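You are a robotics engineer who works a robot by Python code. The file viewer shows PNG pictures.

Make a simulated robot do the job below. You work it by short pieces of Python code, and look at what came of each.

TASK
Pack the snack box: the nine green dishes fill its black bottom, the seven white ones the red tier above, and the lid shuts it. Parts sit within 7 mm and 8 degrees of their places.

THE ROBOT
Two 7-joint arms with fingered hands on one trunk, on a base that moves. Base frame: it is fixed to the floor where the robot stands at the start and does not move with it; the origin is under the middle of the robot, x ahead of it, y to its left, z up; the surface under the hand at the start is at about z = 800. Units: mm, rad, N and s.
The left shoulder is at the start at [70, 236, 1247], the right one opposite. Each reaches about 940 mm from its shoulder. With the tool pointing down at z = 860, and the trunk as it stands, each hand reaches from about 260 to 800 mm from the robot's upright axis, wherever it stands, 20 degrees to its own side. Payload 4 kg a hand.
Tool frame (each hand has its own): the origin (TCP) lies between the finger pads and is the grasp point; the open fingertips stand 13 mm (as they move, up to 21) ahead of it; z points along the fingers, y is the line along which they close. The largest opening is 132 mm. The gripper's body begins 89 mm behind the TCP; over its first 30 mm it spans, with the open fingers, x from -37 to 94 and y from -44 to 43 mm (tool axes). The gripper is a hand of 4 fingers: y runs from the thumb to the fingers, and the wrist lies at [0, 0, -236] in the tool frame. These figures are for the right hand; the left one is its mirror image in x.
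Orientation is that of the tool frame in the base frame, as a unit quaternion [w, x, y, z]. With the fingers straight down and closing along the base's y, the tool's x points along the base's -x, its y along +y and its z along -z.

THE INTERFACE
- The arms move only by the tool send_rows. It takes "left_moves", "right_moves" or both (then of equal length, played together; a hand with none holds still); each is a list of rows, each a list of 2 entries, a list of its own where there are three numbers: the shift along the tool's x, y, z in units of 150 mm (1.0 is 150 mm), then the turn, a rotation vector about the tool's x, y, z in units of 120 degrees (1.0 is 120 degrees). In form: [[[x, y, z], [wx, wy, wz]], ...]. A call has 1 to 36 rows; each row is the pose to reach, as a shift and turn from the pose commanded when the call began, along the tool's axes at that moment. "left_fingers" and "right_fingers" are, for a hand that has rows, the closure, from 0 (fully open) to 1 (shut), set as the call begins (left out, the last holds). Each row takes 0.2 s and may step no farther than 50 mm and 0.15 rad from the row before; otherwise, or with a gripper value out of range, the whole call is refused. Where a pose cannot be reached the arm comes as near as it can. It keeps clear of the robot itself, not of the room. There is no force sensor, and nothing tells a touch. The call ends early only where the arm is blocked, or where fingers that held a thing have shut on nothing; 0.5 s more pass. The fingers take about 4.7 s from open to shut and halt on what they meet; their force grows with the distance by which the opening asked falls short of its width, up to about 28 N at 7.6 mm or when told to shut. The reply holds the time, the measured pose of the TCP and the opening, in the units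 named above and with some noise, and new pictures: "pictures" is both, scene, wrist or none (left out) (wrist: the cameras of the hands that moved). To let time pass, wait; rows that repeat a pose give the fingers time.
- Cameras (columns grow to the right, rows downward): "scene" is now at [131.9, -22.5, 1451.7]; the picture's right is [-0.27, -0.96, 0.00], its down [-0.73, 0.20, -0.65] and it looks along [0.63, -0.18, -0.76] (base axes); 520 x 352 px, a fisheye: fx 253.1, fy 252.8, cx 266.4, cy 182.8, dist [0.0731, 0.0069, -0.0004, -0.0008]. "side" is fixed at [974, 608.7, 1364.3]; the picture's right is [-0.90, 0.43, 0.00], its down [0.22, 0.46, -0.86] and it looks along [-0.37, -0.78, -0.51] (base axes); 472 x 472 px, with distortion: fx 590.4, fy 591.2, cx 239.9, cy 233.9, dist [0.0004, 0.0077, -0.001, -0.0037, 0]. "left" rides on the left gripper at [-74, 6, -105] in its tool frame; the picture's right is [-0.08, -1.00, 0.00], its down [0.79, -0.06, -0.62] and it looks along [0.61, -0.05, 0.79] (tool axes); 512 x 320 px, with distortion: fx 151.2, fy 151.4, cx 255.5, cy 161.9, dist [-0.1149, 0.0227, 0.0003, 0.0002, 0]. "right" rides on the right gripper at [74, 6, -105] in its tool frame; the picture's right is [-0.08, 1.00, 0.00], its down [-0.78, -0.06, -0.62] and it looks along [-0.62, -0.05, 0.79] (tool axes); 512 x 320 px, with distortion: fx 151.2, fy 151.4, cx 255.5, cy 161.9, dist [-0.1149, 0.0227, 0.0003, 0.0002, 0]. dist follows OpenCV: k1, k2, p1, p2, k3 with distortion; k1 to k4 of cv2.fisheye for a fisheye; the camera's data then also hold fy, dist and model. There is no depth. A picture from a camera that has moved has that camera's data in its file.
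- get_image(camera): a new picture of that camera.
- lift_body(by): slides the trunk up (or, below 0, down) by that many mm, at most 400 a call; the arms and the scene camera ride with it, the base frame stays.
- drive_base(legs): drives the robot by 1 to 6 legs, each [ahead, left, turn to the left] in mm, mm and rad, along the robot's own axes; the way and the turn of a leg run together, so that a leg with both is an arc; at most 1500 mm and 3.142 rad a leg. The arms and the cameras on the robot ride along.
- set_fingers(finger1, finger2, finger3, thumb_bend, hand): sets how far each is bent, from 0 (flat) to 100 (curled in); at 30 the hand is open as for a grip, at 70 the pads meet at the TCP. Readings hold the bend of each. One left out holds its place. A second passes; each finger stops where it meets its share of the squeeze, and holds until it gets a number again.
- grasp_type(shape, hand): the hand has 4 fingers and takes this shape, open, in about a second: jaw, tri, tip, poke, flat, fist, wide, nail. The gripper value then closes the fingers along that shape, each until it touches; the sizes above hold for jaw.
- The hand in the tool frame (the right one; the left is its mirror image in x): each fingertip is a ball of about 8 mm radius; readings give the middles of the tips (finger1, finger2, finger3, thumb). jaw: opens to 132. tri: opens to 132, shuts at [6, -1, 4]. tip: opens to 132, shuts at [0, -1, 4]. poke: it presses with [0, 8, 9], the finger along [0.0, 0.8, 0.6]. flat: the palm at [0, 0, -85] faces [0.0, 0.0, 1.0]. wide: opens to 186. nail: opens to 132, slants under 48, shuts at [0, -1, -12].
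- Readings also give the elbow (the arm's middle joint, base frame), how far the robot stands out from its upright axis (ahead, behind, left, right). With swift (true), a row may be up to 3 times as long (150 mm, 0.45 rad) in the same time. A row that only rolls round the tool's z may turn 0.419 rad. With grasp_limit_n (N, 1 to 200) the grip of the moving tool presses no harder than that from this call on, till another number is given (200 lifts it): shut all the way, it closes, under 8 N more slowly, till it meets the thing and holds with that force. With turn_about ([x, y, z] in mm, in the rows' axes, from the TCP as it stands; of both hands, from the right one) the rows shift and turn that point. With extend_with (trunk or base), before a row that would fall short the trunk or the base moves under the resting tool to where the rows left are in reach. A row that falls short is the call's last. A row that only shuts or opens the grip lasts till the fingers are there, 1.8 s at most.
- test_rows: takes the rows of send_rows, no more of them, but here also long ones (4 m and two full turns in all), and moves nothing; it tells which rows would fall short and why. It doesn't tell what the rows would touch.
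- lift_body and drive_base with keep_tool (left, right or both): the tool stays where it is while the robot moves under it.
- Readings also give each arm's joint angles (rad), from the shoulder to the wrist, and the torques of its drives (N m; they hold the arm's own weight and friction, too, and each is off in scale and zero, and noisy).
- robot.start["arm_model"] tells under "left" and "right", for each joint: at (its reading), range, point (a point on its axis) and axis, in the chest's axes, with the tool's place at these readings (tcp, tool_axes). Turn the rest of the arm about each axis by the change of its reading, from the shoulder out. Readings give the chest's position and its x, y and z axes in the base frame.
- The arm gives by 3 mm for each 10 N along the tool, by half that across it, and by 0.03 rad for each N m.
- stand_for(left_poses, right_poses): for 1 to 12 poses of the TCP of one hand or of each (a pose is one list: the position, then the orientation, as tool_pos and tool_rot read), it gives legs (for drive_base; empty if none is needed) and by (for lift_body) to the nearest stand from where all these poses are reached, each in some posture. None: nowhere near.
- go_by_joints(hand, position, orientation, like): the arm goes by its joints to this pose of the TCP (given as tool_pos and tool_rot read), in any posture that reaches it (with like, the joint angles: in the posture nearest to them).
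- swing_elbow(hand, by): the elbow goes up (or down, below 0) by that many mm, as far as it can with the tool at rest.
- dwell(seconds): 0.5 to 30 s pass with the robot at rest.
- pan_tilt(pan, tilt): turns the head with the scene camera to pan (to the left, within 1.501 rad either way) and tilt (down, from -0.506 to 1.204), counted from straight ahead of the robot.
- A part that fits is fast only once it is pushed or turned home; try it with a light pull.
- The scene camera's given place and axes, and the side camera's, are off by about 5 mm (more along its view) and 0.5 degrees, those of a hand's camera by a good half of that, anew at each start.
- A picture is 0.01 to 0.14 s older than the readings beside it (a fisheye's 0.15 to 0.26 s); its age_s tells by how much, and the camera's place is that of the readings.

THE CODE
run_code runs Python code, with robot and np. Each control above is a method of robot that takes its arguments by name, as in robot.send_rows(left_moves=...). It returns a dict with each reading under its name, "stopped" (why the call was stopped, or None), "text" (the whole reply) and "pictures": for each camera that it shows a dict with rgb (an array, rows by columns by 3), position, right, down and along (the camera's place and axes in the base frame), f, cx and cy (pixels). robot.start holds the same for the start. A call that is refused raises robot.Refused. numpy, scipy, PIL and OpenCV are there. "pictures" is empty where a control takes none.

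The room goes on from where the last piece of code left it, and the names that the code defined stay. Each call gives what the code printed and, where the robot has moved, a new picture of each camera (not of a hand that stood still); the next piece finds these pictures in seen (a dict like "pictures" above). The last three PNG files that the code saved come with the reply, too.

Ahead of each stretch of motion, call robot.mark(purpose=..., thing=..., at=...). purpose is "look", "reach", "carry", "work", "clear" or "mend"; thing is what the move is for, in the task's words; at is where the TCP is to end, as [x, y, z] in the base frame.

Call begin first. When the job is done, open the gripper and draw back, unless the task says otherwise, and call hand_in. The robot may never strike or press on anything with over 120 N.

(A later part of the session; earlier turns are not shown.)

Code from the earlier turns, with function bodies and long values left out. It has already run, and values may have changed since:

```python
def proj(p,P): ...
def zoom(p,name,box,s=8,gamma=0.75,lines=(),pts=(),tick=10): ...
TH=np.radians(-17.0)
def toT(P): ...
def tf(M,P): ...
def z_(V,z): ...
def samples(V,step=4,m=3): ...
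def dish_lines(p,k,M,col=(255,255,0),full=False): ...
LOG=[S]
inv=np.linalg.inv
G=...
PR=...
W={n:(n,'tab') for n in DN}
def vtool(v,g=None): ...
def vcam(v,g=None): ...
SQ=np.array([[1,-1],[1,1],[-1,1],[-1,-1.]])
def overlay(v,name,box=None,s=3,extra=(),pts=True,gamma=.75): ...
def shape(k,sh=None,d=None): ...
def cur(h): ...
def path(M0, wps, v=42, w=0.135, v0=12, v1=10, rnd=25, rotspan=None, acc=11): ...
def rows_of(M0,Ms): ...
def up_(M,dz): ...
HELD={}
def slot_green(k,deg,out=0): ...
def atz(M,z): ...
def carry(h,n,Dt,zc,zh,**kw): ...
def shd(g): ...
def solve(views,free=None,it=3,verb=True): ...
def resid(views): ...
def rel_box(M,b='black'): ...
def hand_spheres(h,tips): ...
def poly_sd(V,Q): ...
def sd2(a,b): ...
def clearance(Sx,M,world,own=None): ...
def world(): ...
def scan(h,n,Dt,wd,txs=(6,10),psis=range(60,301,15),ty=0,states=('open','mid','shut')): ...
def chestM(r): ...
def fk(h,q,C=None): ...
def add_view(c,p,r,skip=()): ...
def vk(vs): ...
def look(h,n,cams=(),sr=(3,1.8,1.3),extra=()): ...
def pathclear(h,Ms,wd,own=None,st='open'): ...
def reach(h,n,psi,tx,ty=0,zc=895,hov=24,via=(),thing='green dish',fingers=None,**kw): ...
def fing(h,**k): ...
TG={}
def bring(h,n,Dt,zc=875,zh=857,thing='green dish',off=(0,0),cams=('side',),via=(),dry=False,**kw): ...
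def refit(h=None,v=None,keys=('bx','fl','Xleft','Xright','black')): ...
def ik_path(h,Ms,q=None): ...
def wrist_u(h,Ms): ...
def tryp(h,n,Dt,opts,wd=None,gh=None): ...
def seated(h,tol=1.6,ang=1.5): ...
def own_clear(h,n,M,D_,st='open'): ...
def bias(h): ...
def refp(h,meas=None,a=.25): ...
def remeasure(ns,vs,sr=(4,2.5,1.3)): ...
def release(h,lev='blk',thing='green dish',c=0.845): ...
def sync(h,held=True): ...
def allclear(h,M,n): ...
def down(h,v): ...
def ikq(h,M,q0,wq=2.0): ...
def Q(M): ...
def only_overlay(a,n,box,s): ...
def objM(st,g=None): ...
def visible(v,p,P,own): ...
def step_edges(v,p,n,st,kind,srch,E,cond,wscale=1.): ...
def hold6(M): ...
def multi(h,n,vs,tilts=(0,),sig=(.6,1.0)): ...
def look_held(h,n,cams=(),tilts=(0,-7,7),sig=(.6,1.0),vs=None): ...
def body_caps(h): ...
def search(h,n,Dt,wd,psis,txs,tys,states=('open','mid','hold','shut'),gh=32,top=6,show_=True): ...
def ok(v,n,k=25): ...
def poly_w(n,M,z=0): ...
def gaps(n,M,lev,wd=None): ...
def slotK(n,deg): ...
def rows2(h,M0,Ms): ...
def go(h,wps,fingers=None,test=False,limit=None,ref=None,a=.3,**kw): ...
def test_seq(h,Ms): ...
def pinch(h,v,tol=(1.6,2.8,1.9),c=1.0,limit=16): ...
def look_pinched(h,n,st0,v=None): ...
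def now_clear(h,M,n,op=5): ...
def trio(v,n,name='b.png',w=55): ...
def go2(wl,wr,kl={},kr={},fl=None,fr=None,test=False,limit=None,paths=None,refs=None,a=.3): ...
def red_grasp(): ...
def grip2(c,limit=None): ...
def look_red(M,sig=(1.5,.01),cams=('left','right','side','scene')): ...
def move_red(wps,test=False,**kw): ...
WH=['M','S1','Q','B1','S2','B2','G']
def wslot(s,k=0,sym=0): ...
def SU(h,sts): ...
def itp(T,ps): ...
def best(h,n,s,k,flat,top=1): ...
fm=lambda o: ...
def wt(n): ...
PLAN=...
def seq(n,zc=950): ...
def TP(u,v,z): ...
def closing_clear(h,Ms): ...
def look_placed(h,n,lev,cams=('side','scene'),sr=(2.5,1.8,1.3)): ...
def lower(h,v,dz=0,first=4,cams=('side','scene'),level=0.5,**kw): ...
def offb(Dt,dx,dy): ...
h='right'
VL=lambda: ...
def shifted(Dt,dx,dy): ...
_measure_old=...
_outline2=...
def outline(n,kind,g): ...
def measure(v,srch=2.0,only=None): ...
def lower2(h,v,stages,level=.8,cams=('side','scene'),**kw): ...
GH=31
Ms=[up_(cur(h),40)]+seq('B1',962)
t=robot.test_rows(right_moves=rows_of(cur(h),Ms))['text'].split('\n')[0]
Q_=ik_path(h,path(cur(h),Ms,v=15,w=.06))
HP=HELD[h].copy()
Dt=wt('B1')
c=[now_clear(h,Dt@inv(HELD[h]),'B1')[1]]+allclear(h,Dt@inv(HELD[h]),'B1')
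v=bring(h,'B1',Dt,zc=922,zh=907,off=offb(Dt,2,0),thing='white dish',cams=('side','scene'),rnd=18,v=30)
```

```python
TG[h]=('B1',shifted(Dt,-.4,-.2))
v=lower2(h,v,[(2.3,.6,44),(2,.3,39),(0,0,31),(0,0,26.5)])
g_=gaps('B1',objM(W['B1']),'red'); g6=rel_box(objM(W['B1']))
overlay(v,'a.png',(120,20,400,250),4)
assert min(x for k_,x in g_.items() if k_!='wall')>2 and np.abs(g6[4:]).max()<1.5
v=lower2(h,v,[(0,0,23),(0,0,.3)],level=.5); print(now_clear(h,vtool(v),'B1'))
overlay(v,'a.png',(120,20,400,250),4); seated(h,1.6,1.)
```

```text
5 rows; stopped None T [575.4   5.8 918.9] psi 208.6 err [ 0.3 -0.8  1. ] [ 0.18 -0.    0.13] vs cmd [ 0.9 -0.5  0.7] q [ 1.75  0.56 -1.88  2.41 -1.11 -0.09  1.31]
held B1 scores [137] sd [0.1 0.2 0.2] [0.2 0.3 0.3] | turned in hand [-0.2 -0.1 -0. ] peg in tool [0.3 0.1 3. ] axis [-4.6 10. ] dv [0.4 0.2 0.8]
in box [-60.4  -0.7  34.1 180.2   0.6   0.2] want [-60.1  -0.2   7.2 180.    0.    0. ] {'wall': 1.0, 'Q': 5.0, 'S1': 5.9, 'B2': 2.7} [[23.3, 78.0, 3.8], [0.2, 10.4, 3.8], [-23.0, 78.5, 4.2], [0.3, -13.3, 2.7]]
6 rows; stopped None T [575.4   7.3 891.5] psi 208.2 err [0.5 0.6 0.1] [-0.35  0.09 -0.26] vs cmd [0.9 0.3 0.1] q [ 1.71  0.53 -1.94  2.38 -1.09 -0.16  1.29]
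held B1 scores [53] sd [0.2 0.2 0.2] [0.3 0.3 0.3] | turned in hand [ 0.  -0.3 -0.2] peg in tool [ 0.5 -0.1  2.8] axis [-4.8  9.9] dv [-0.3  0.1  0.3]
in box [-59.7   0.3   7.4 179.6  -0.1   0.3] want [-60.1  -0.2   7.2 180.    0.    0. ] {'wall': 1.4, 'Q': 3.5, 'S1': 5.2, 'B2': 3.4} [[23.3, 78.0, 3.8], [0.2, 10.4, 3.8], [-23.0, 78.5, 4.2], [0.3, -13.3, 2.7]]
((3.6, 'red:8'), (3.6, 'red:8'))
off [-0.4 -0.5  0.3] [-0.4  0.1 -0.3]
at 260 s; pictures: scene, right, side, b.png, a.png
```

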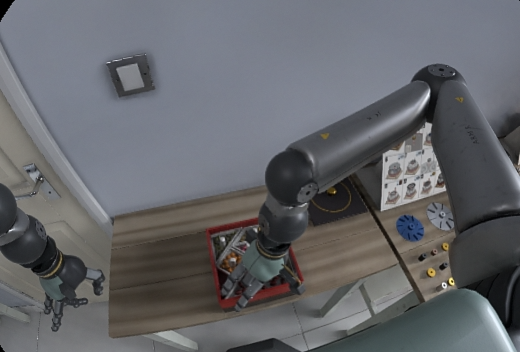

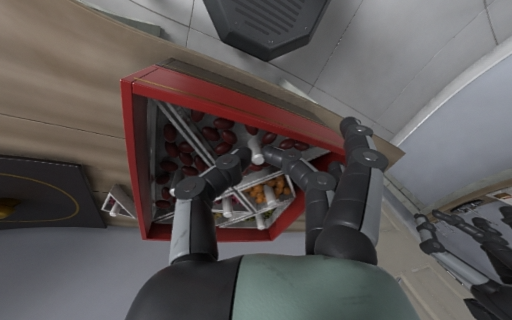

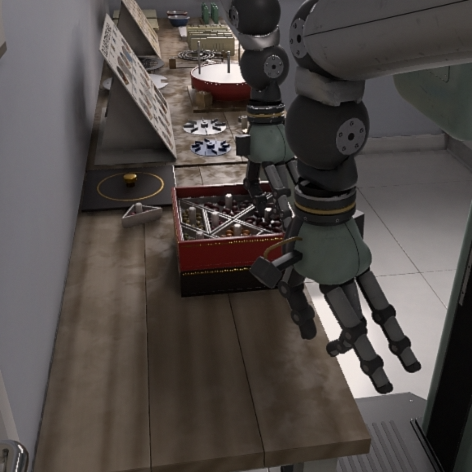

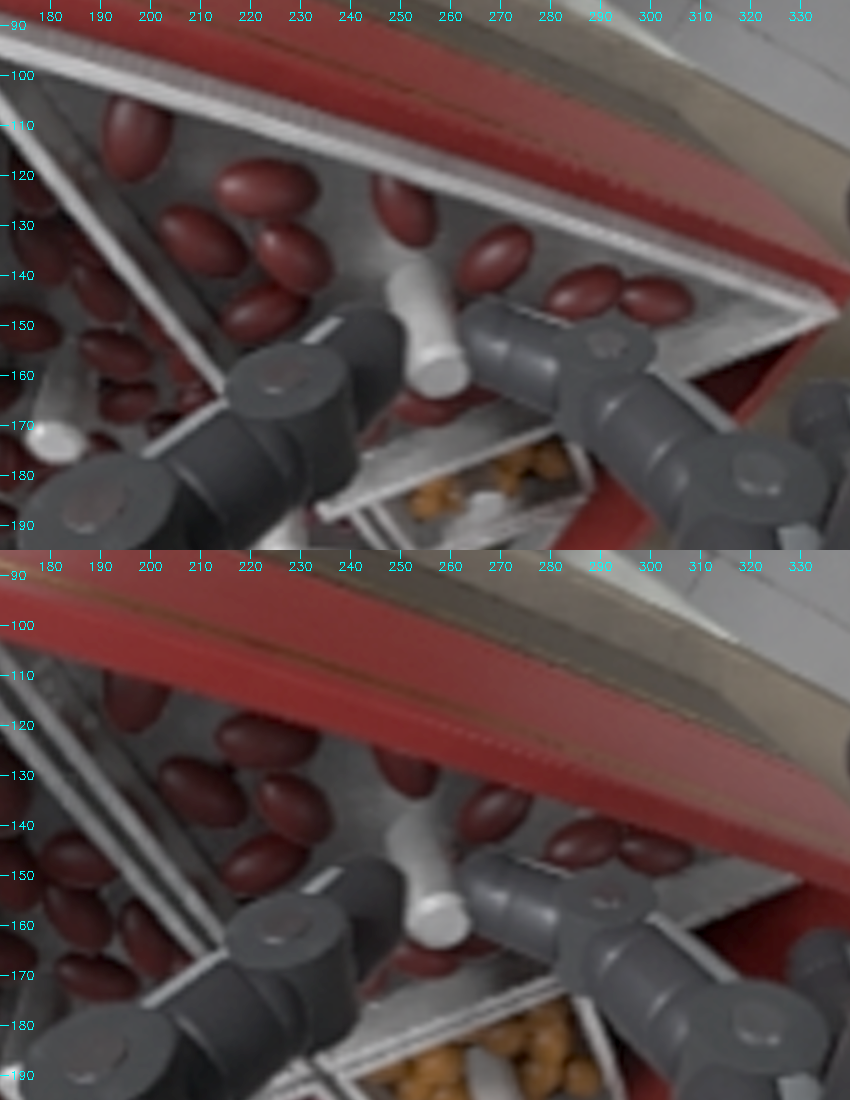

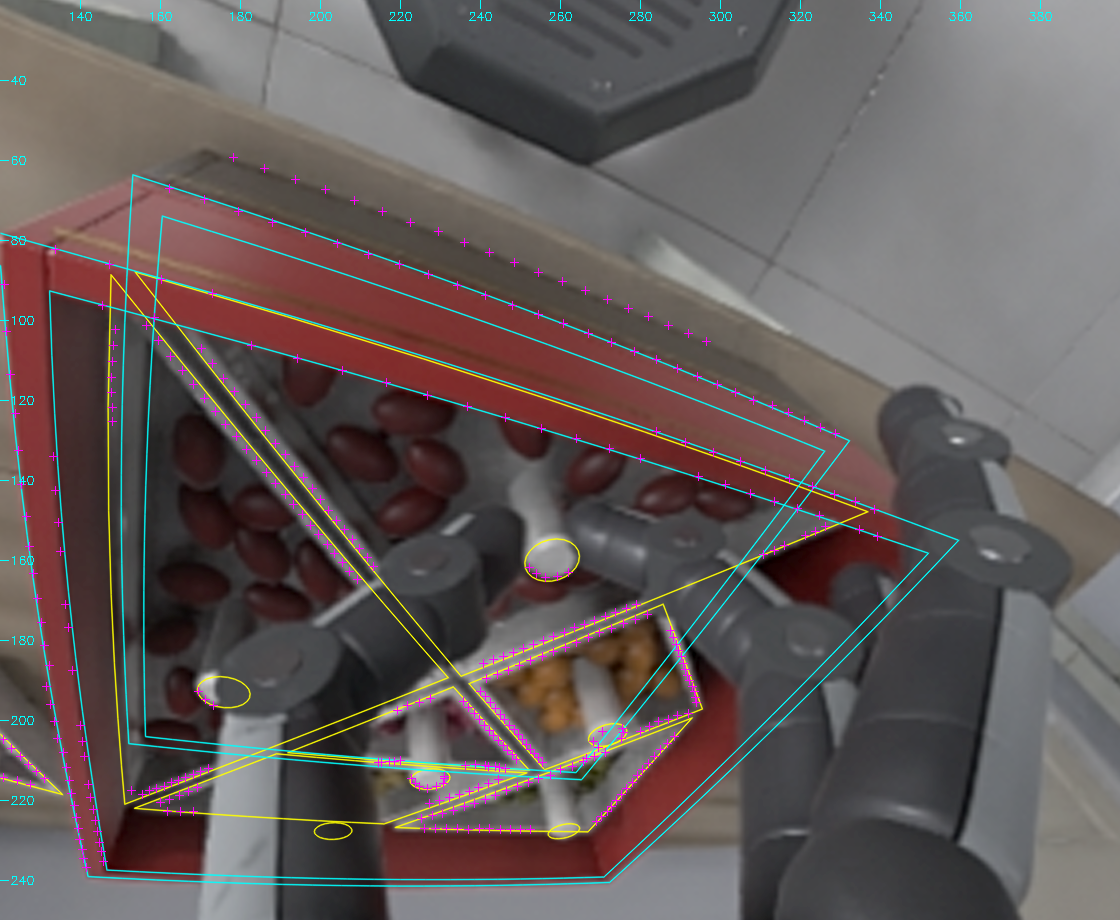

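```python
v=release(h,lev='red',thing='white dish',c=.85)
remeasure(['Q'],[v],sr=(2,1.3)); print(gaps('S2',wt('S2'),'red'))
GH=32.6
o=search('right','S2',wt('S2'),world(),range(284,312,2),(2,4,6,8),(0,4,8,12),states=('open','hold','shut'),gh=GH,top=8)
G['ld']=np.array([96.4,6.]); PR['ld']=(G['ld'].copy(),np.array([1.5,2.]))
def outline(n,kind,g):
    if n=='lid': return (SQ*g['ld'][0],g['ld'][1]) if kind=='out' else (SQ*g['ld'][0],0)
    if kind=='bot' and n in WH: return shape(n[0],shd(g),.7),0
    return _outline2(n,kind,g)
def measure(v,srch=2.0,only=None):
    _measure_old(v,srch,only)
    if 'lid' in v['W'] and (only is None or 'lid' in only):
        v['ms']=[m for m in v['ms'] if m['n']!='lid']; p=vcam(v); E=samples(SQ*96.4,6,6)
        step_edges(v,p,'lid',v['W']['lid'],'out',srch,E,lambda f:f<-0.03); step_edges(v,p,'lid',v['W']['lid'],'bot',srch,E,lambda f:f>0.03,.4)
    for m in v['ms']:
        if m['n'] in WH and not m.get('fixed'):
            if m['kind']=='rin' or v['c'] in('side','scene'): m['w']=m['w']*.5
            m['fixed']=1
def overlay(v,name,box=None,s=3,extra=(),pts=True,gamma=.75,only=None):
    p=vcam(v); L=list(extra)
    for n,st in v['W'].items():
        if only and n not in only: continue
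        M=objM(st)
        if n in('black','red','lid'):
            for kind in(['out','bot'] if n=='lid' else ['out','in']):
                V,z=outline(n,kind,G); L.append((proj(p,tf(M,z_(np.concatenate([np.linspace(V[i],V[(i+1)%4],20) for i in range(4)]),z))),(0,255,0) if n=='lid' else (0,255,255)))
        else: L+=dish_lines(p,n[0],M)
    L=[l for l in L if np.nanmax(np.abs(np.nan_to_num(l[0])))<3000]
    H,Wd=p['rgb'].shape[:2]
    return zoom(p,name,box or (0,0,Wd,H),s,gamma=gamma,lines=L,pts=np.concatenate([m['u'].reshape(-1,2) for m in v['ms']]) if pts and v['ms'] else (),tick=20)
G['lid_0']=np.array([691,-522,TH]); LST=('lid_0','foot')
lvs=[a for a in VL() if a['i']>=160 and a['c']=='right']; print([a['i'] for a in lvs])
lvs=lvs[:6]+lvs[8:16:2]
for a in lvs: a['W']['lid']=LST
for s_ in(5,3,1.5):
    for a in lvs: measure(a,s_,only=['lid'])
    sd=solve(lvs,free=['lid_0','ld'],verb=False)
print(G['lid_0'],G['ld'],sd,toT(np.r_[G['lid_0'][:2],0]),np.degrees(G['lid_0'][2]-TH))
overlay(lvs[1],'a.png',(60,90,240,230),6,only=['lid'])
```

```text
grip None 261.5 19.8 [[22.9, 94.7, -5.7], [-0.3, 17.3, 5.8], [-23.0, 93.0, -5.3], [-0.1, -19.0, 3.1]] [575.3   7.1 891.4]
placed B1 [-59.5   0.3   7.2 179.6   0.    0. ] [0.182 0.18  0.003] pts [51, 31, 6] {'wall': 1.6, 'Q': 3.5, 'S1': 5.1, 'B2': 3.4}
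  Q [  0.1  46.2 135.5] moved [-0.2  0.3] [0.26 0.21 0.01]
{'wall': 2.0, 'B1': 2.3, 'Q': 2.1}
right S2 rot -23
   (4.1, 300, 277, 2, 12, (21.2, 'wall:13'), (4.1, 'red:4'), 2.3)
   (4.0, 300, 277, 2, 8, (23.7, 'table:11'), (4.0, 'red:4'), 2.4)
   (3.9, 300, 277, 2, 4, (23.7, 'table:11'), (3.9, 'red:4'), 2.4)
   (3.9, 298, 275, 2, 12, (22.2, 'wall:13'), (3.9, 'red:4'), 2.1)
   (3.8, 302, 279, 4, 12, (15.8, 'wall:13'), (3.8, 'red:11'), 2.1)
   (3.8, 302, 279, 2, 12, (20.4, 'wall:13'), (3.8, 'red:11'), 2.6)
   (3.8, 300, 277, 4, 12, (16.6, 'wall:13'), (4.4, 'red:11'), 1.8)
   (3.8, 300, 277, 4, 8, (21.9, 'wall:13'), (4.4, 'red:11'), 1.8)
[162, 166, 209, 212, 213, 214, 217, 220, 223, 226, 227, 228, 229, 232, 235, 238, 241, 242, 243, 244, 247, 250, 253]
[ 689.409 -521.898   -0.296] [95.339  5.838] {'lid_0': array([0.17 , 0.18 , 0.001]), 'ld': array([0.197, 0.259])} [ 811.873 -297.53     0.   ] 0.04208955821802057
at 261 s; pictures: scene, right, side, a.png
```

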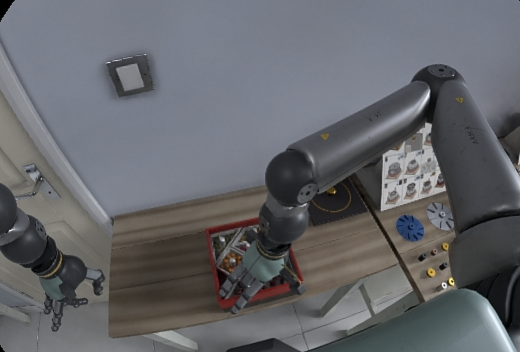

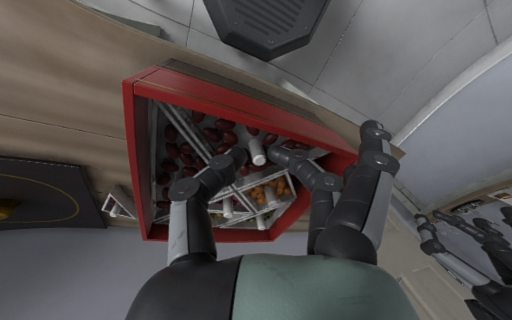

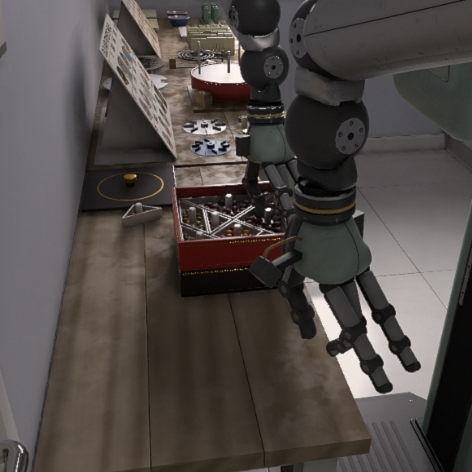

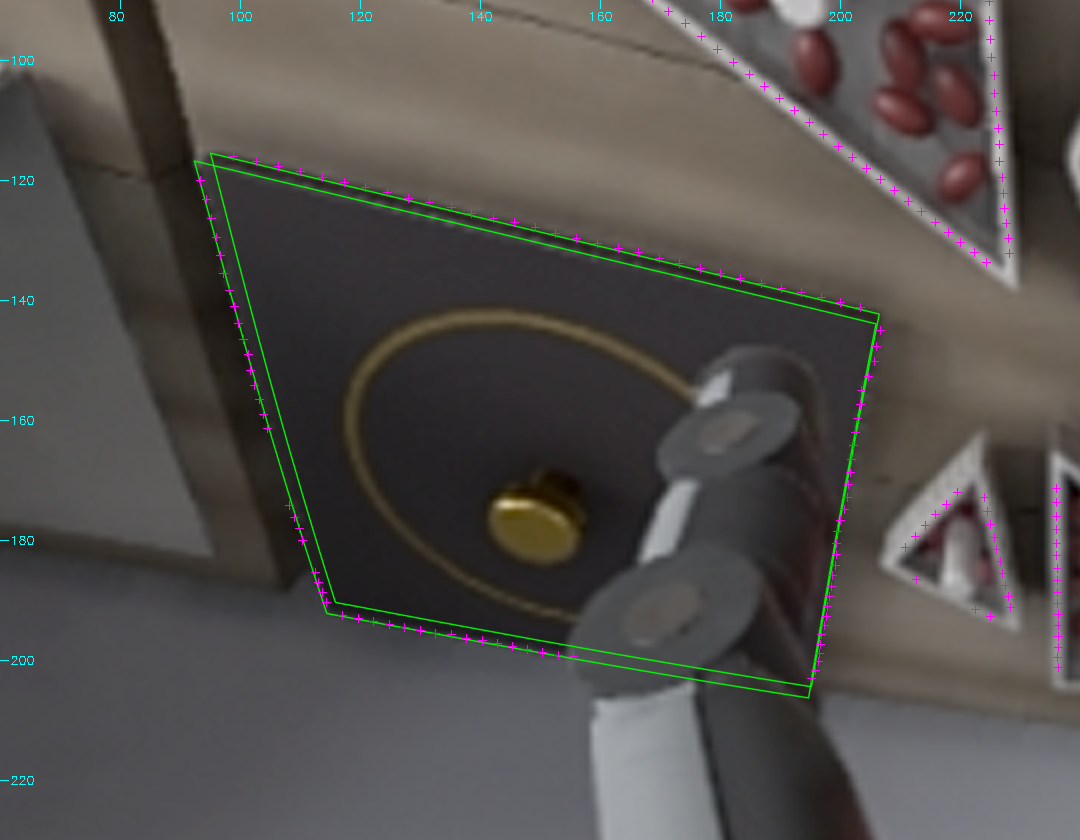

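```python
W['lid']=LST
PLAN['S2']=('right',300,3,6); Ms=[up_(cur(h),40)]+seq('S2',958); t=robot.test_rows(right_moves=rows_of(cur(h),Ms))['text'].split('\n')[0]; print(t,wrist_u(h,path(cur(h),Ms,v=15,w=.06))); assert t.startswith('every')
GH=32.3
v=reach(h,'S2',300,3,6,zc=930,hov=22,thing='white dish',rnd=20); ok(v,'S2')
overlay(v,'b.png',None,2)
v=down(h,v); ok(v,'S2'); v=pinch(h,v); HP=HELD[h].copy(); vp=v
Dt=wt('S2'); c=[now_clear(h,Dt@inv(HELD[h]),'S2')[1]]+allclear(h,Dt@inv(HELD[h]),'S2'); print(c)
bring(h,'S2',Dt,zc=920,zh=906,off=offb(Dt,0,-2),dry=True,rnd=16,v=30)
overlay(v,'a.png',(160,70,360,220),5)
```

```text
every row is in reach (array([ 818., -173., 1164.]), array([ 1.85,  0.23, -1.86,  2.16, -1.12,  0.13,  0.23]))
path (4.0, 'B1:11') every row is in reach
19 rows; stopped None T [ 793.1 -161.3  857.8] psi 299.8 err [-2.7 -2.4 -0.6] [-0.09 -0.26 -0.17] vs cmd [-2.3 -2.5 -0.4] q [ 1.78  0.6  -2.18  1.56 -1.08  0.28 -1.13]
look S2 pts 57 moved [-0.7 -0.6] -0.3 peg in tool [ 1.5 -1.6 26.2] dv [-0.483 -1.493 -0.792  0.001 -0.001 -0.001]
clear [(23.1, 'table:11'), (20.0, 'lid:2'), (16.2, 'lid:2')] own rim (np.float64(1.9), 11)
4 rows; stopped None T [ 794.  -158.4  838. ] psi 299.8 err [-0.3  0.6  1.9] [-0.09 -0.26 -0.17] vs cmd [-0.5 -0.1  2.2] q [ 1.73  0.58 -2.18  1.54 -1.05  0.26 -1.14]
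look S2 pts 43 moved [ 0.4 -0.2] -0.1 peg in tool [1.7 0.1 4.7] dv [-0.371 -0.373  0.917  0.001 -0.001 -0.001]
grip None 268.3 7.8 [[23.2, 94.7, -6.3], [0.0, 11.2, 5.0], [-22.6, 91.4, -4.0], [0.0, -13.8, 3.2]] [ 793.2 -158.4  837.1]
pinched S2 slid [-0.3  0.3] 1.5 peg in tool [0.8 0.1 3.8] fit 37 0.3 [29, 26, 25]
[(3.8, 'red:4'), (3.8, 'red:4'), (4.8, 'red:11'), (4.8, 'red:11')]
path (25.3, 'lid:2') (7.2, 'red:0') every row is in reach at place (3.8, 'red:4')
at 268 s; pictures: scene, right, side, b.png, a.png
```

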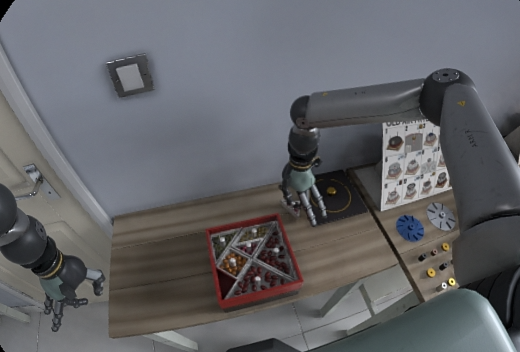

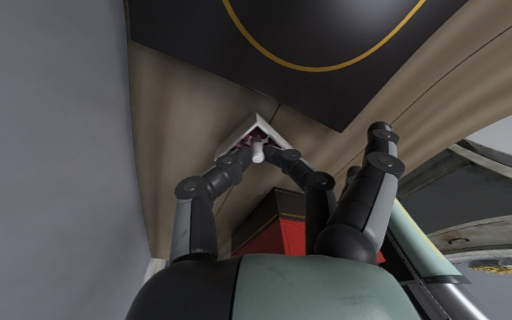

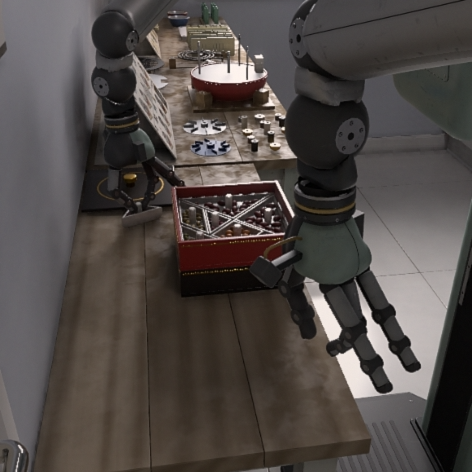

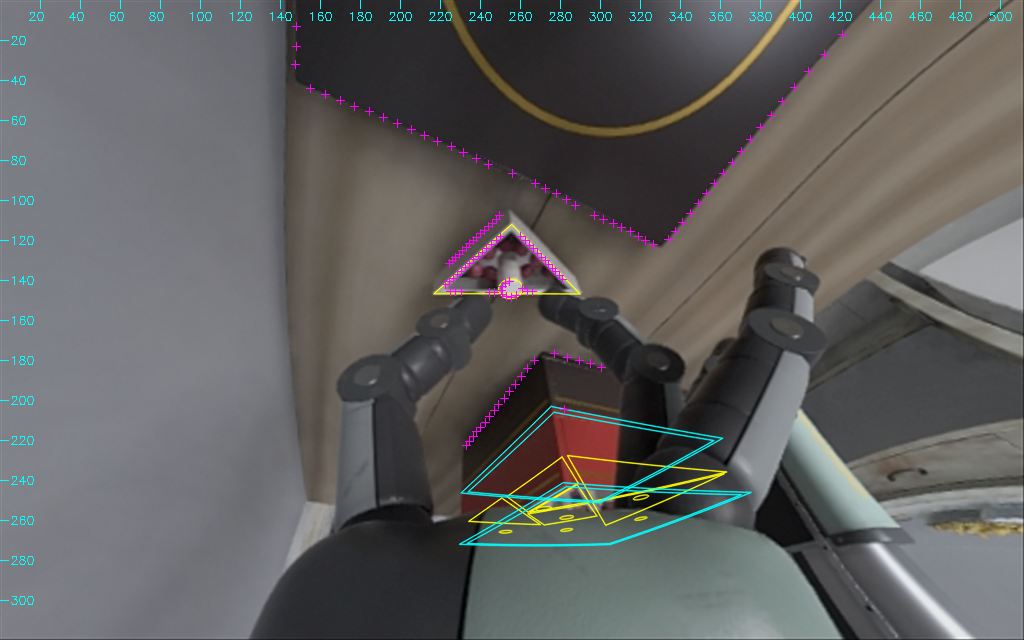

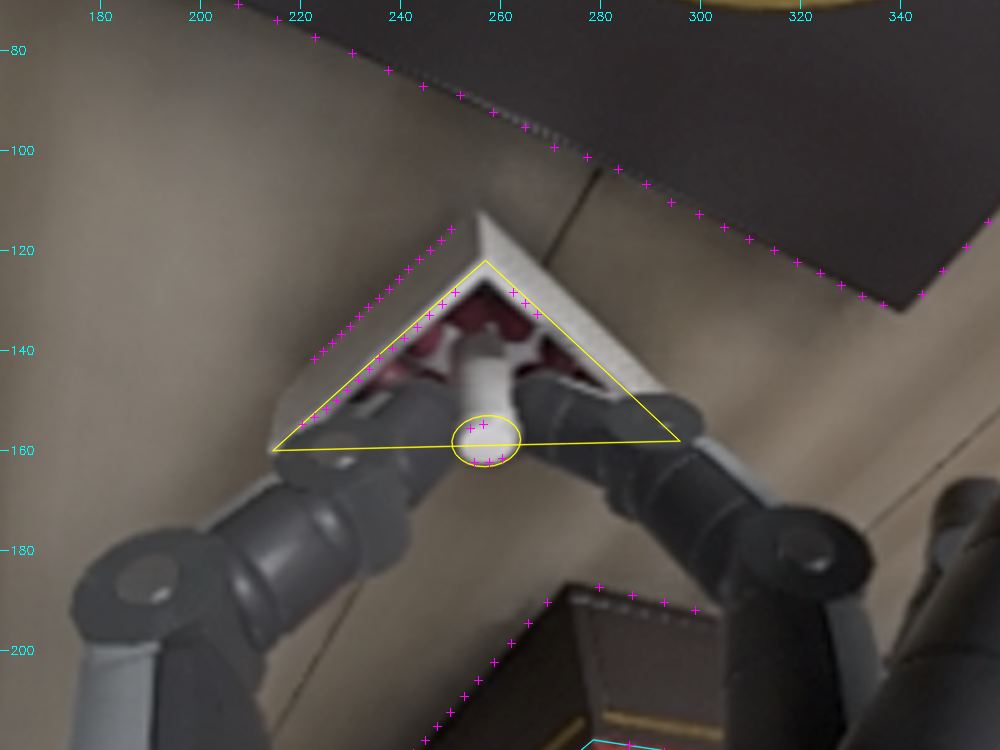

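```python
v=bring(h,'S2',Dt,zc=920,zh=887,off=offb(Dt,0,-5),thing='white dish',cams=('side','scene'),rnd=18,v=32)
print(gaps('S2',objM(W['S2']),'red'),LOG[-1][h+'_fingertips'],'by pinch fit',rel_box(vtool(v)@HP))
remeasure(['Q','B1'],[v],sr=(2,1.3)); print(gaps('S2',Dt,'red'))
overlay(v,'a.png',(150,40,370,210),5,only=['red','S2','Q','B1']); trio(v,'S2',w=55)
```

```text
path (18.1, 'red:11') (4.3, 'red:0') every row is in reach at place (3.8, 'red:4')
18 rows; stopped None T [592.2  79.5 921.9] psi 276.0 err [ 2.8  1.1 -1.2] [-0.04  0.09  0.02] vs cmd [ 2.5  0.9 -0.5] q [ 1.78  0.24 -1.84  2.17 -1.17  0.06  0.24]
held S2 scores [33, 34, 38, 24] sd [0.2 0.2 0.2] [0.5 0.6 0.7] | turned in hand [-0.3 -1.1  0.1] peg in tool [1.4 0.4 2.6] axis [-4.9  3.1] dv [ 0.5  1.  -0.2]
in box [-43.5  70.9  37.1  90.1   1.   -0.3] want [-45.   74.7   7.2  90.    0.    0. ]
{'wall': 5.5, 'M': 8.4, 'B1': 0.2, 'Q': -1.7} [[23.1, 77.7, 4.1], [0.0, 11.2, 5.0], [-23.3, 78.9, 4.2], [0.0, -13.8, 3.2]] by pinch fit [-43.6  71.   35.9  90.   -0.1   0. ]
  Q [  0.1  45.8 135.1] moved [-0.1 -0.5] [0.14 0.13 0.01]
  B1 [-58.9   0.8 179.8] moved [0.7 0.3] [0.13 0.14 0.  ]
{'wall': 2.0, 'B1': 1.8, 'Q': 2.7}
at 272 s; pictures: scene, right, side, a.png, b.png
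```

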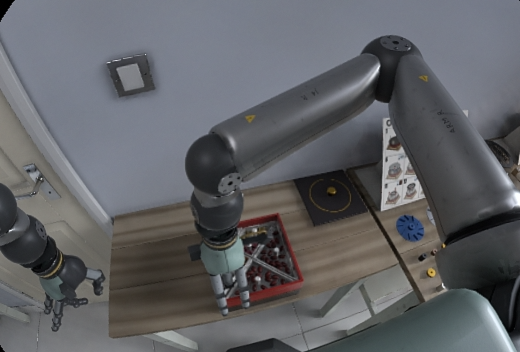

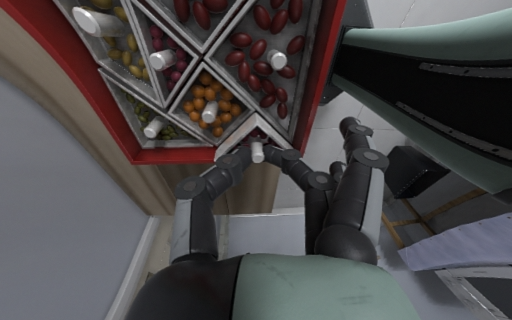

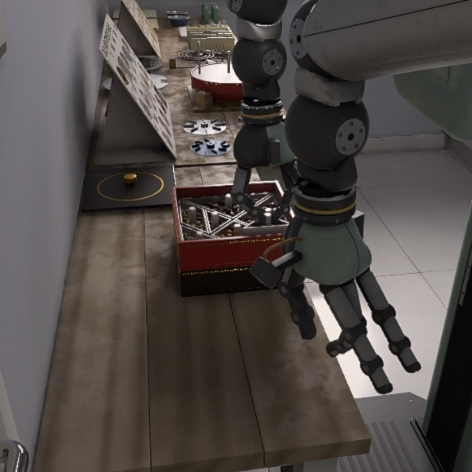

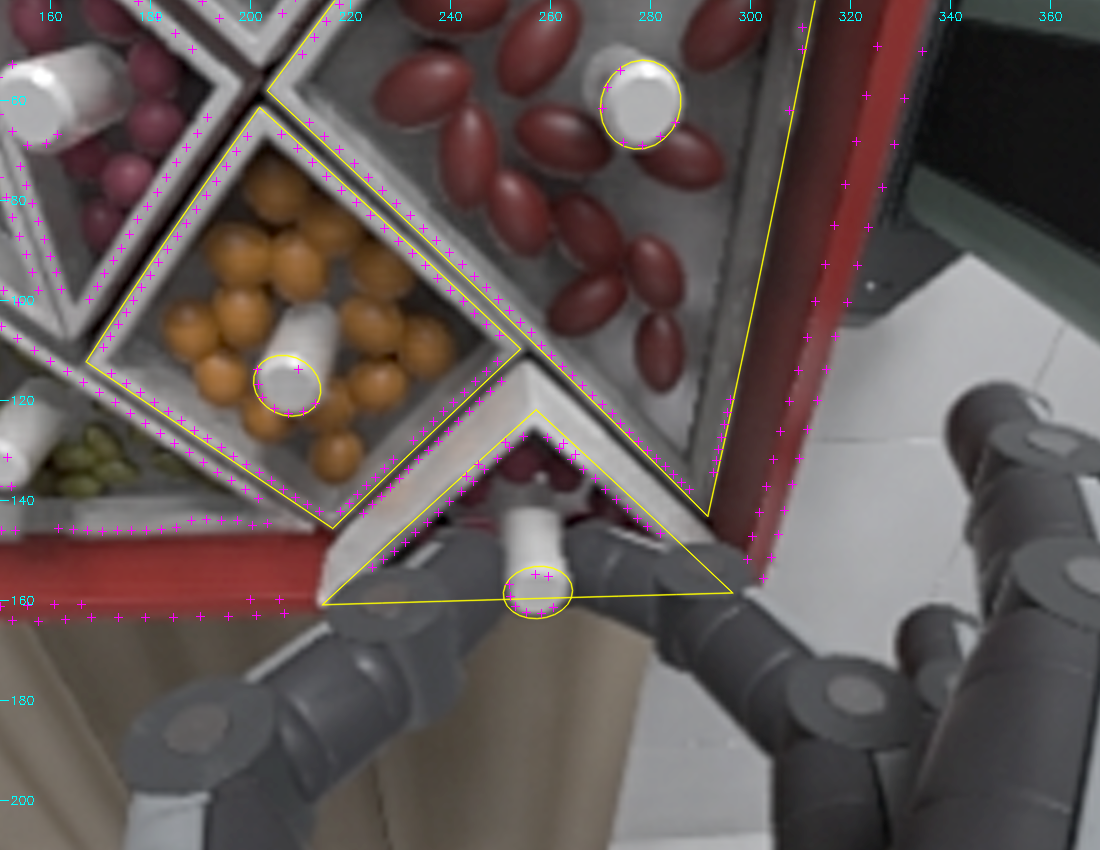

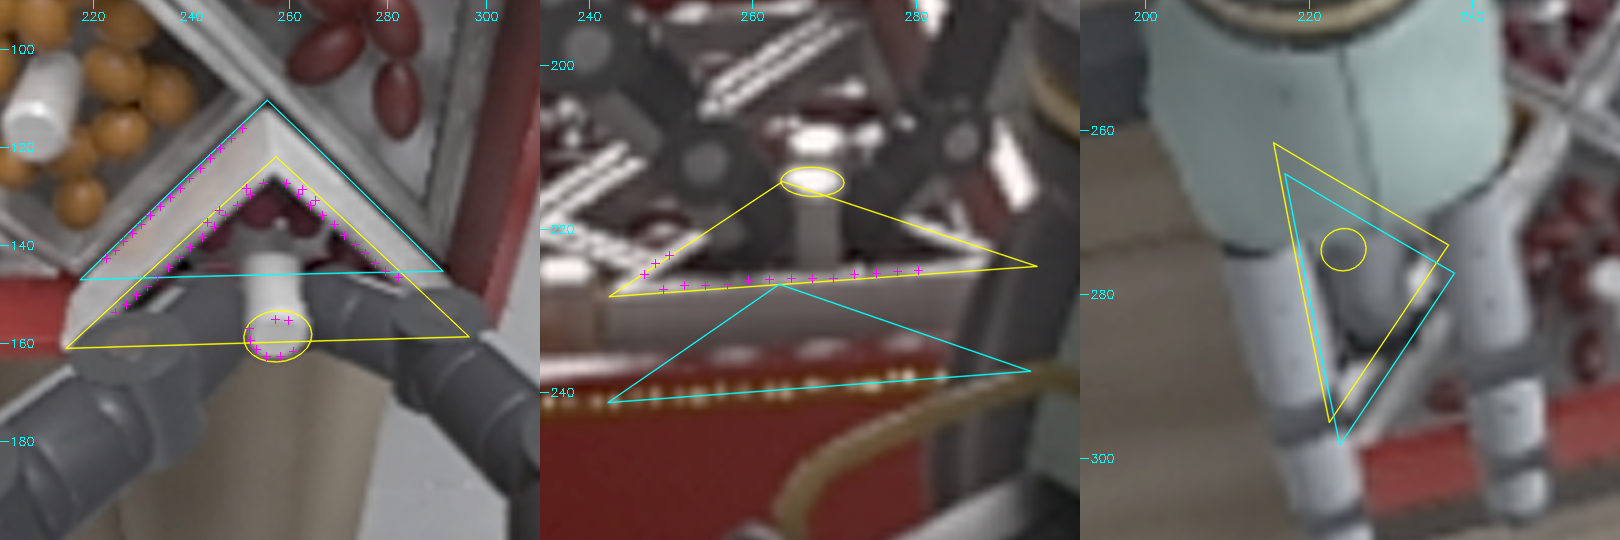

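```python
TG[h]=('S2',shifted(Dt,.4,.9))
v=lower2(h,v,[(0,0,28),(0,0,18)],level=.6,rnd=1.5,v0=4,acc=4)
print('by pinch fit',rel_box(vtool(v)@HP))
overlay(v,'a.png',(150,40,370,210),5,only=['red','S2','Q','B1'])
```

```text
5 rows; stopped None T [590.   82.7 909.1] psi 275.9 err [-0.7 -1.2 -1.1] [ 0.17 -0.    0.09] vs cmd [ 0.1 -1.1 -1.1] q [ 1.76  0.21 -1.87  2.14 -1.16  0.04  0.24]
held S2 scores [26] sd [0.1 0.2 0.2] [0.4 0.4 0.5] | turned in hand [ 0.3 -0.6  0.2] peg in tool [1.3 0.5 2.6] axis [-4.2  2.8] dv [-1.5 -0.2  0.3]
in box [-45.2  76.3  23.9  90.3   1.1   0.2] want [-44.6  75.6   7.2  90.    0.    0. ] {'wall': 0.2, 'B1': 2.3, 'Q': 3.6} [[23.1, 77.7, 4.1], [0.0, 11.2, 5.0], [-23.7, 78.4, 4.5], [0.0, -12.2, 3.0]]
by pinch fit [-44.9  76.   22.8  90.   -0.6   0.2]
at 274 s; pictures: scene, right, side, b.png, a.png
```

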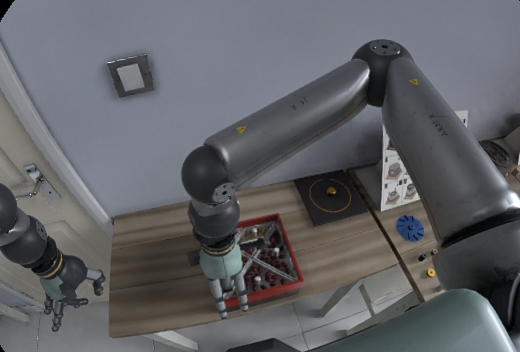

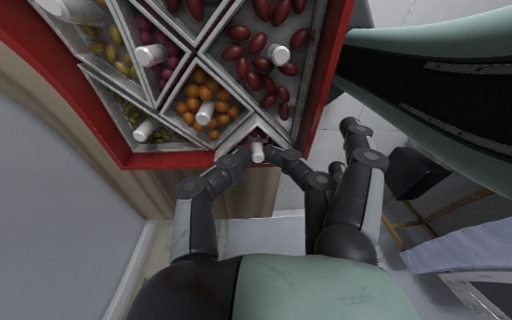

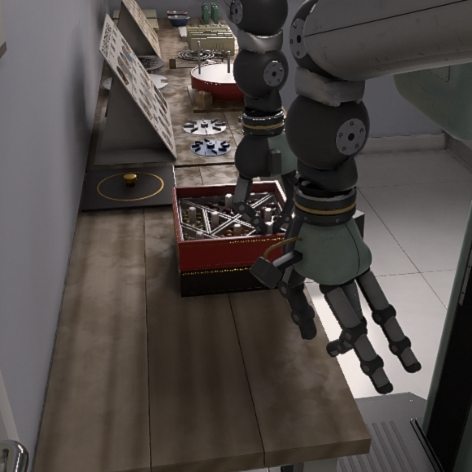

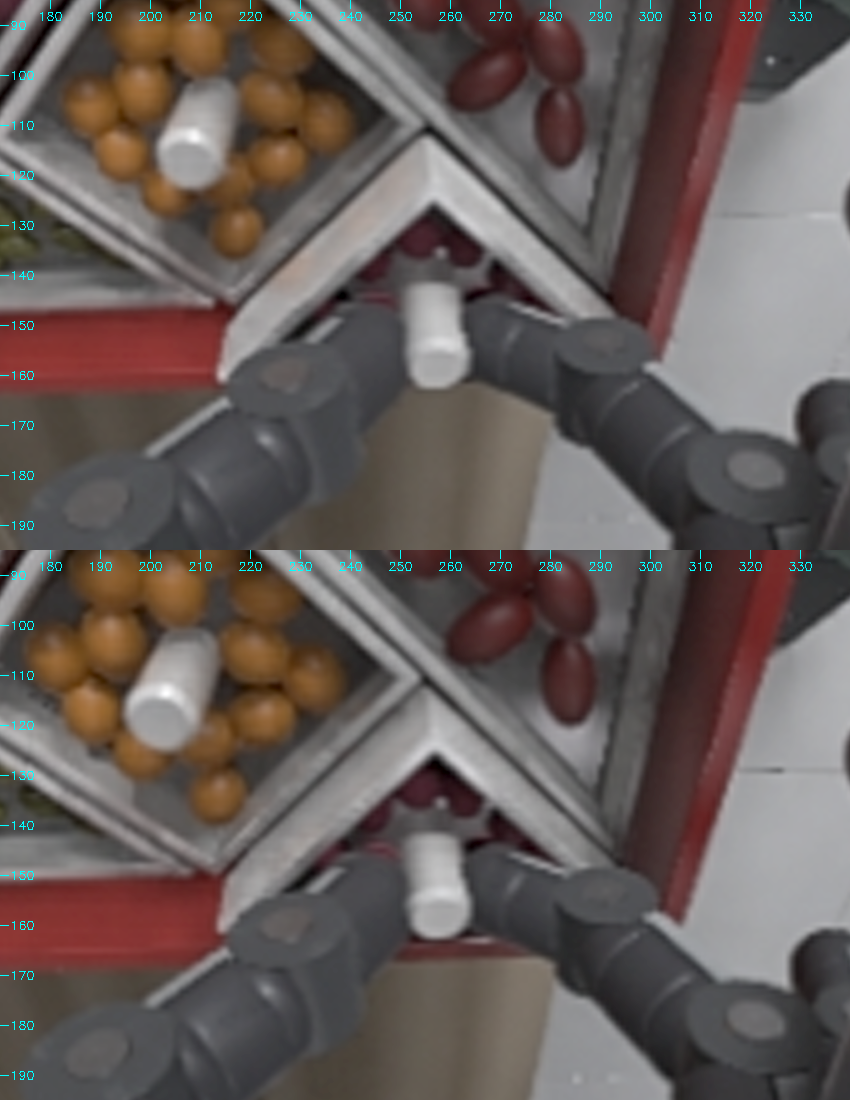

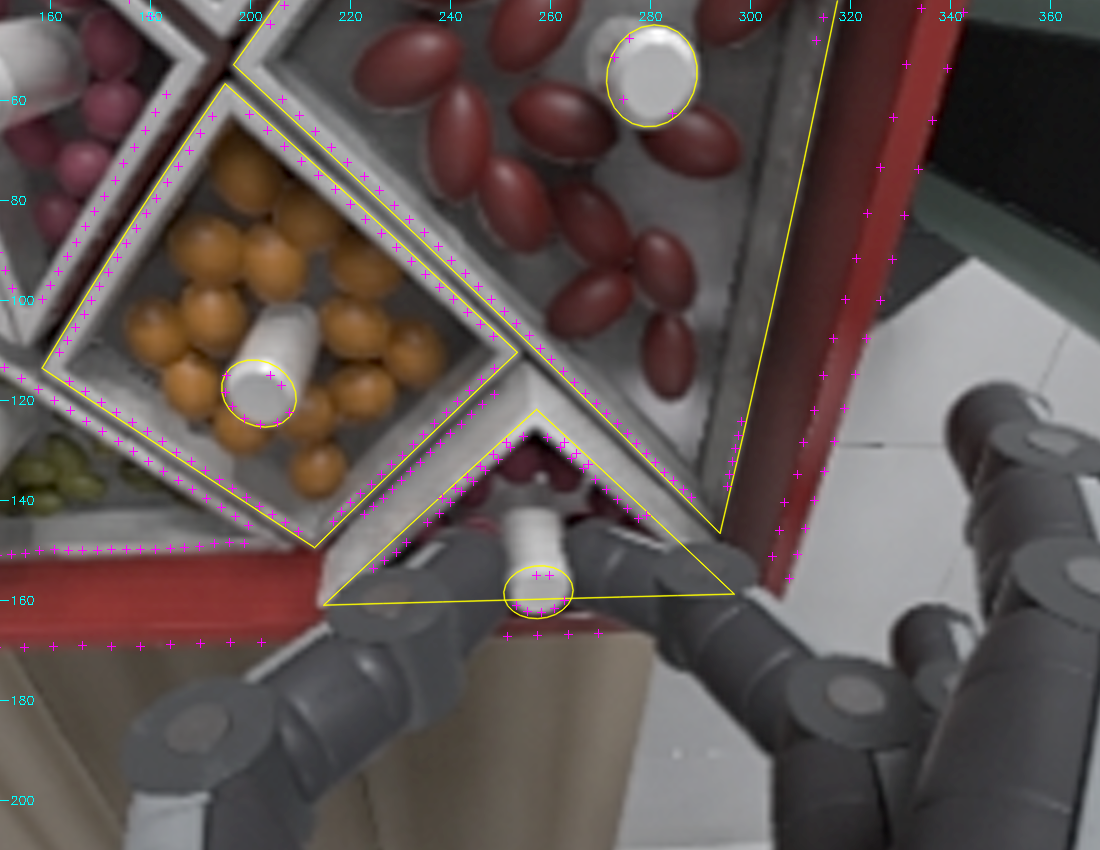

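```python
TG[h]=('S2',shifted(Dt,.4,.1))
v=lower2(h,v,[(0,0,.5)],level=.3)
print('by pinch fit',rel_box(vtool(v)@HP),now_clear(h,vtool(v),'S2',op=4))
overlay(v,'a.png',(150,40,370,210),5,only=['red','S2','Q','B1']); seated(h,1.8,1.5)
```

```text
4 rows; stopped None T [590.3  84.6 892.7] psi 275.3 err [0.1 1.6 0. ] [-0.22  0.41 -0.28] vs cmd [ 0.6  1.6 -0.5] q [ 1.73  0.19 -1.89  2.11 -1.15  0.02  0.23]
held S2 scores [34] sd [0.1 0.2 0.3] [0.4 0.5 0.5] | turned in hand [ 0.1  0.3 -0.1] peg in tool [1.6 0.5 2.6] axis [-4.5  2.7] dv [ 0.3 -0.5 -0.1]
in box [-44.7  75.4   7.8  89.6   0.1   0.5] want [-44.6  74.8   7.2  90.    0.    0. ] {'wall': 1.0, 'M': 8.7, 'B1': 2.6, 'Q': 2.5} [[23.1, 77.7, 4.1], [0.0, 11.2, 5.0], [-23.7, 78.4, 4.5], [0.0, -12.2, 3.0]]
by pinch fit [-44.3  75.5   6.6  89.5  -1.3   0.4] ((3.4, 'red:11'), (3.0, 'red:11'))
off [0.6 0.1 0.6] [-0.4  0.5 -0.1]
at 275 s; pictures: scene, right, side, b.png, a.png
```

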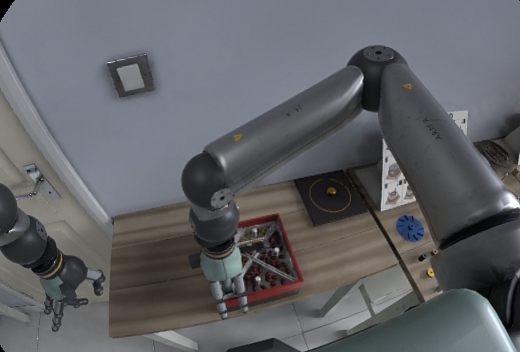

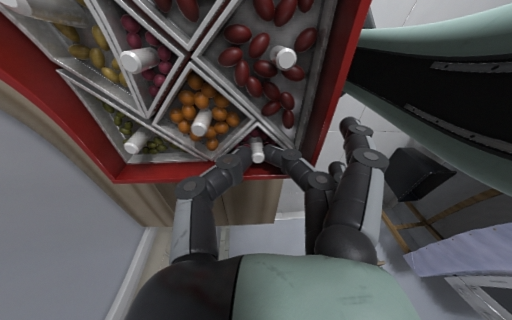

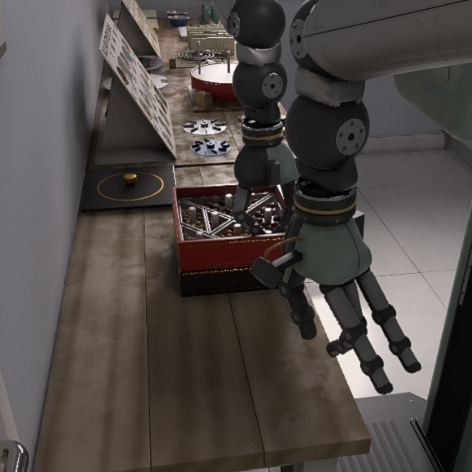

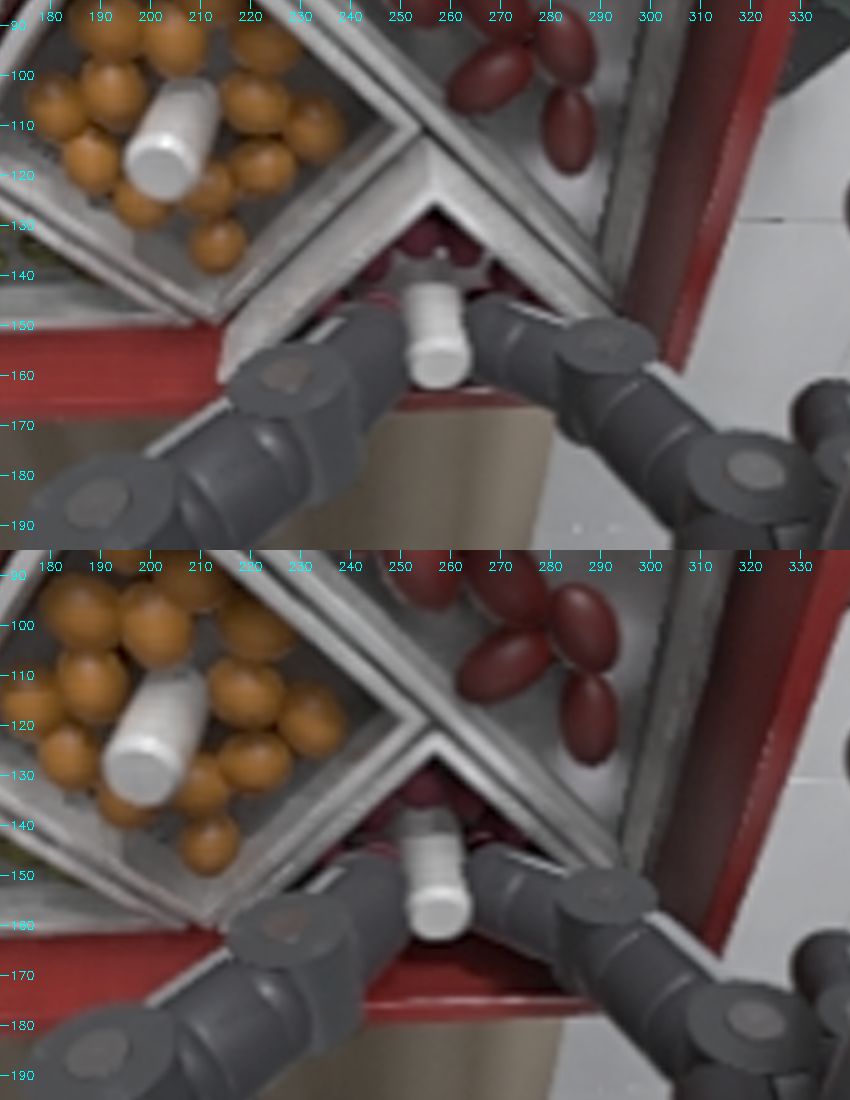

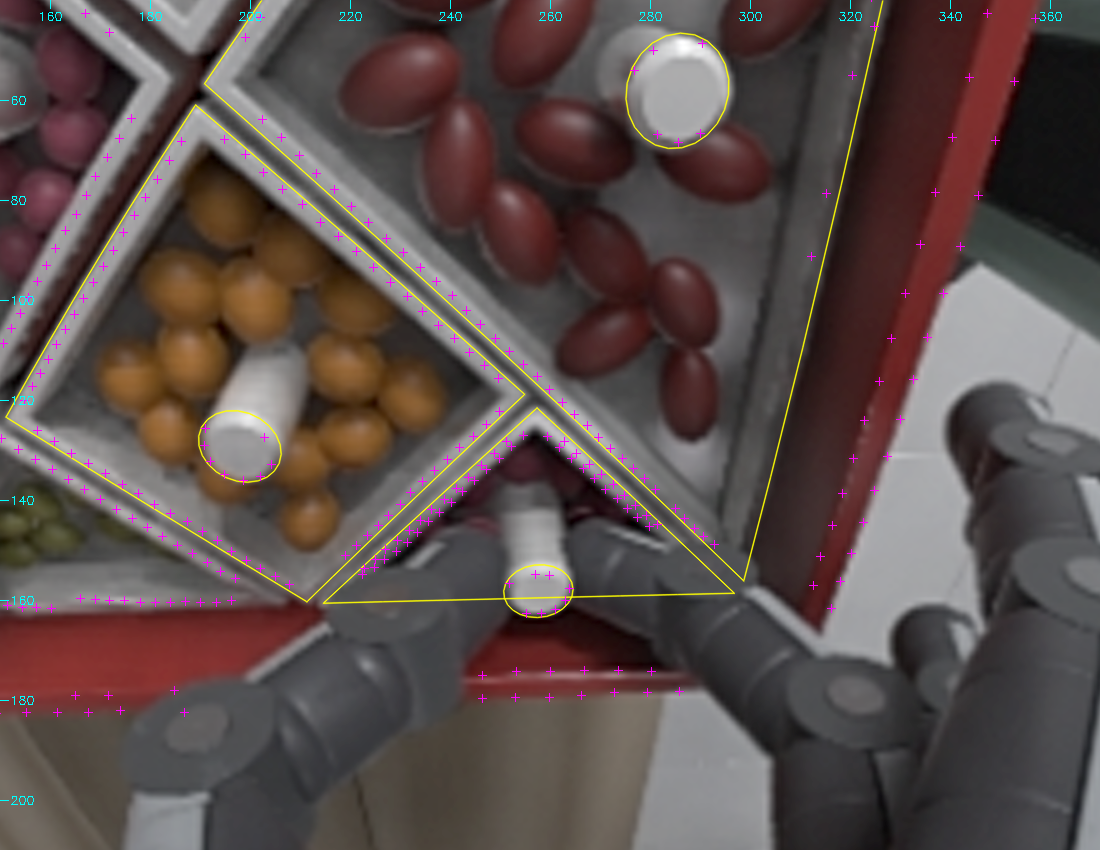

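```python
v=release(h,lev='red',thing='white dish',c=.85)
Lm=objM(W['lid']); cand=[]
for a in VL():
    if a['c']!='right': continue
    p=vcam(a); P=tf(Lm,[0,0,18]); d=P-p['position']; u=proj(p,P)
    if d@p['along']>0.35*np.linalg.norm(d) and 30<u[0]<480 and 20<u[1]<230: cand.append((round(np.linalg.norm(d)),round(np.degrees(np.arcsin(-d[2]/np.linalg.norm(d)))),a['i'],u.round()))
for c in sorted(cand,key=lambda c:c[0])[:25]: print(c)
```

```text
grip None 276.3 19.7 [[22.7, 82.9, 2.6], [-0.2, 17.1, 4.9], [-23.6, 82.2, 1.8], [-0.3, -17.6, 2.5]] [590.   84.7 893.1]
placed S2 [-44.   75.    7.2  89.8   0.    0. ] [0.128 0.125 0.01 ] pts [24, 0, 0] {'wall': 1.5, 'M': 8.3, 'B1': 2.8, 'Q': 2.1}
(252, 26, 242, array([ 41., 203.]))
(252, 26, 243, array([ 39., 203.]))
(260, 31, 241, array([ 62., 185.]))
(261, 27, 80, array([260., 230.]))
(261, 27, 81, array([260., 230.]))
(262, 28, 79, array([261., 228.]))
(270, 32, 76, array([258., 217.]))
(305, 22, 91, array([ 94., 225.]))
(305, 22, 92, array([ 94., 225.]))
(305, 22, 93, array([ 94., 225.]))
(314, 26, 90, array([105., 212.]))
(339, 37, 82, array([254., 201.]))
(356, 40, 166, array([151., 175.]))
(358, 28, 235, array([ 51., 185.]))
(358, 28, 238, array([ 51., 186.]))
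(370, 32, 232, array([ 65., 172.]))
(373, 27, 158, array([159., 219.]))
(373, 27, 162, array([158., 219.]))
(377, 29, 154, array([161., 214.]))
(380, 35, 229, array([ 66., 164.]))
(420, 57, 6, array([243., 149.]))
(536, 41, 3, array([202., 183.]))
at 276 s; pictures: scene, right, side
```

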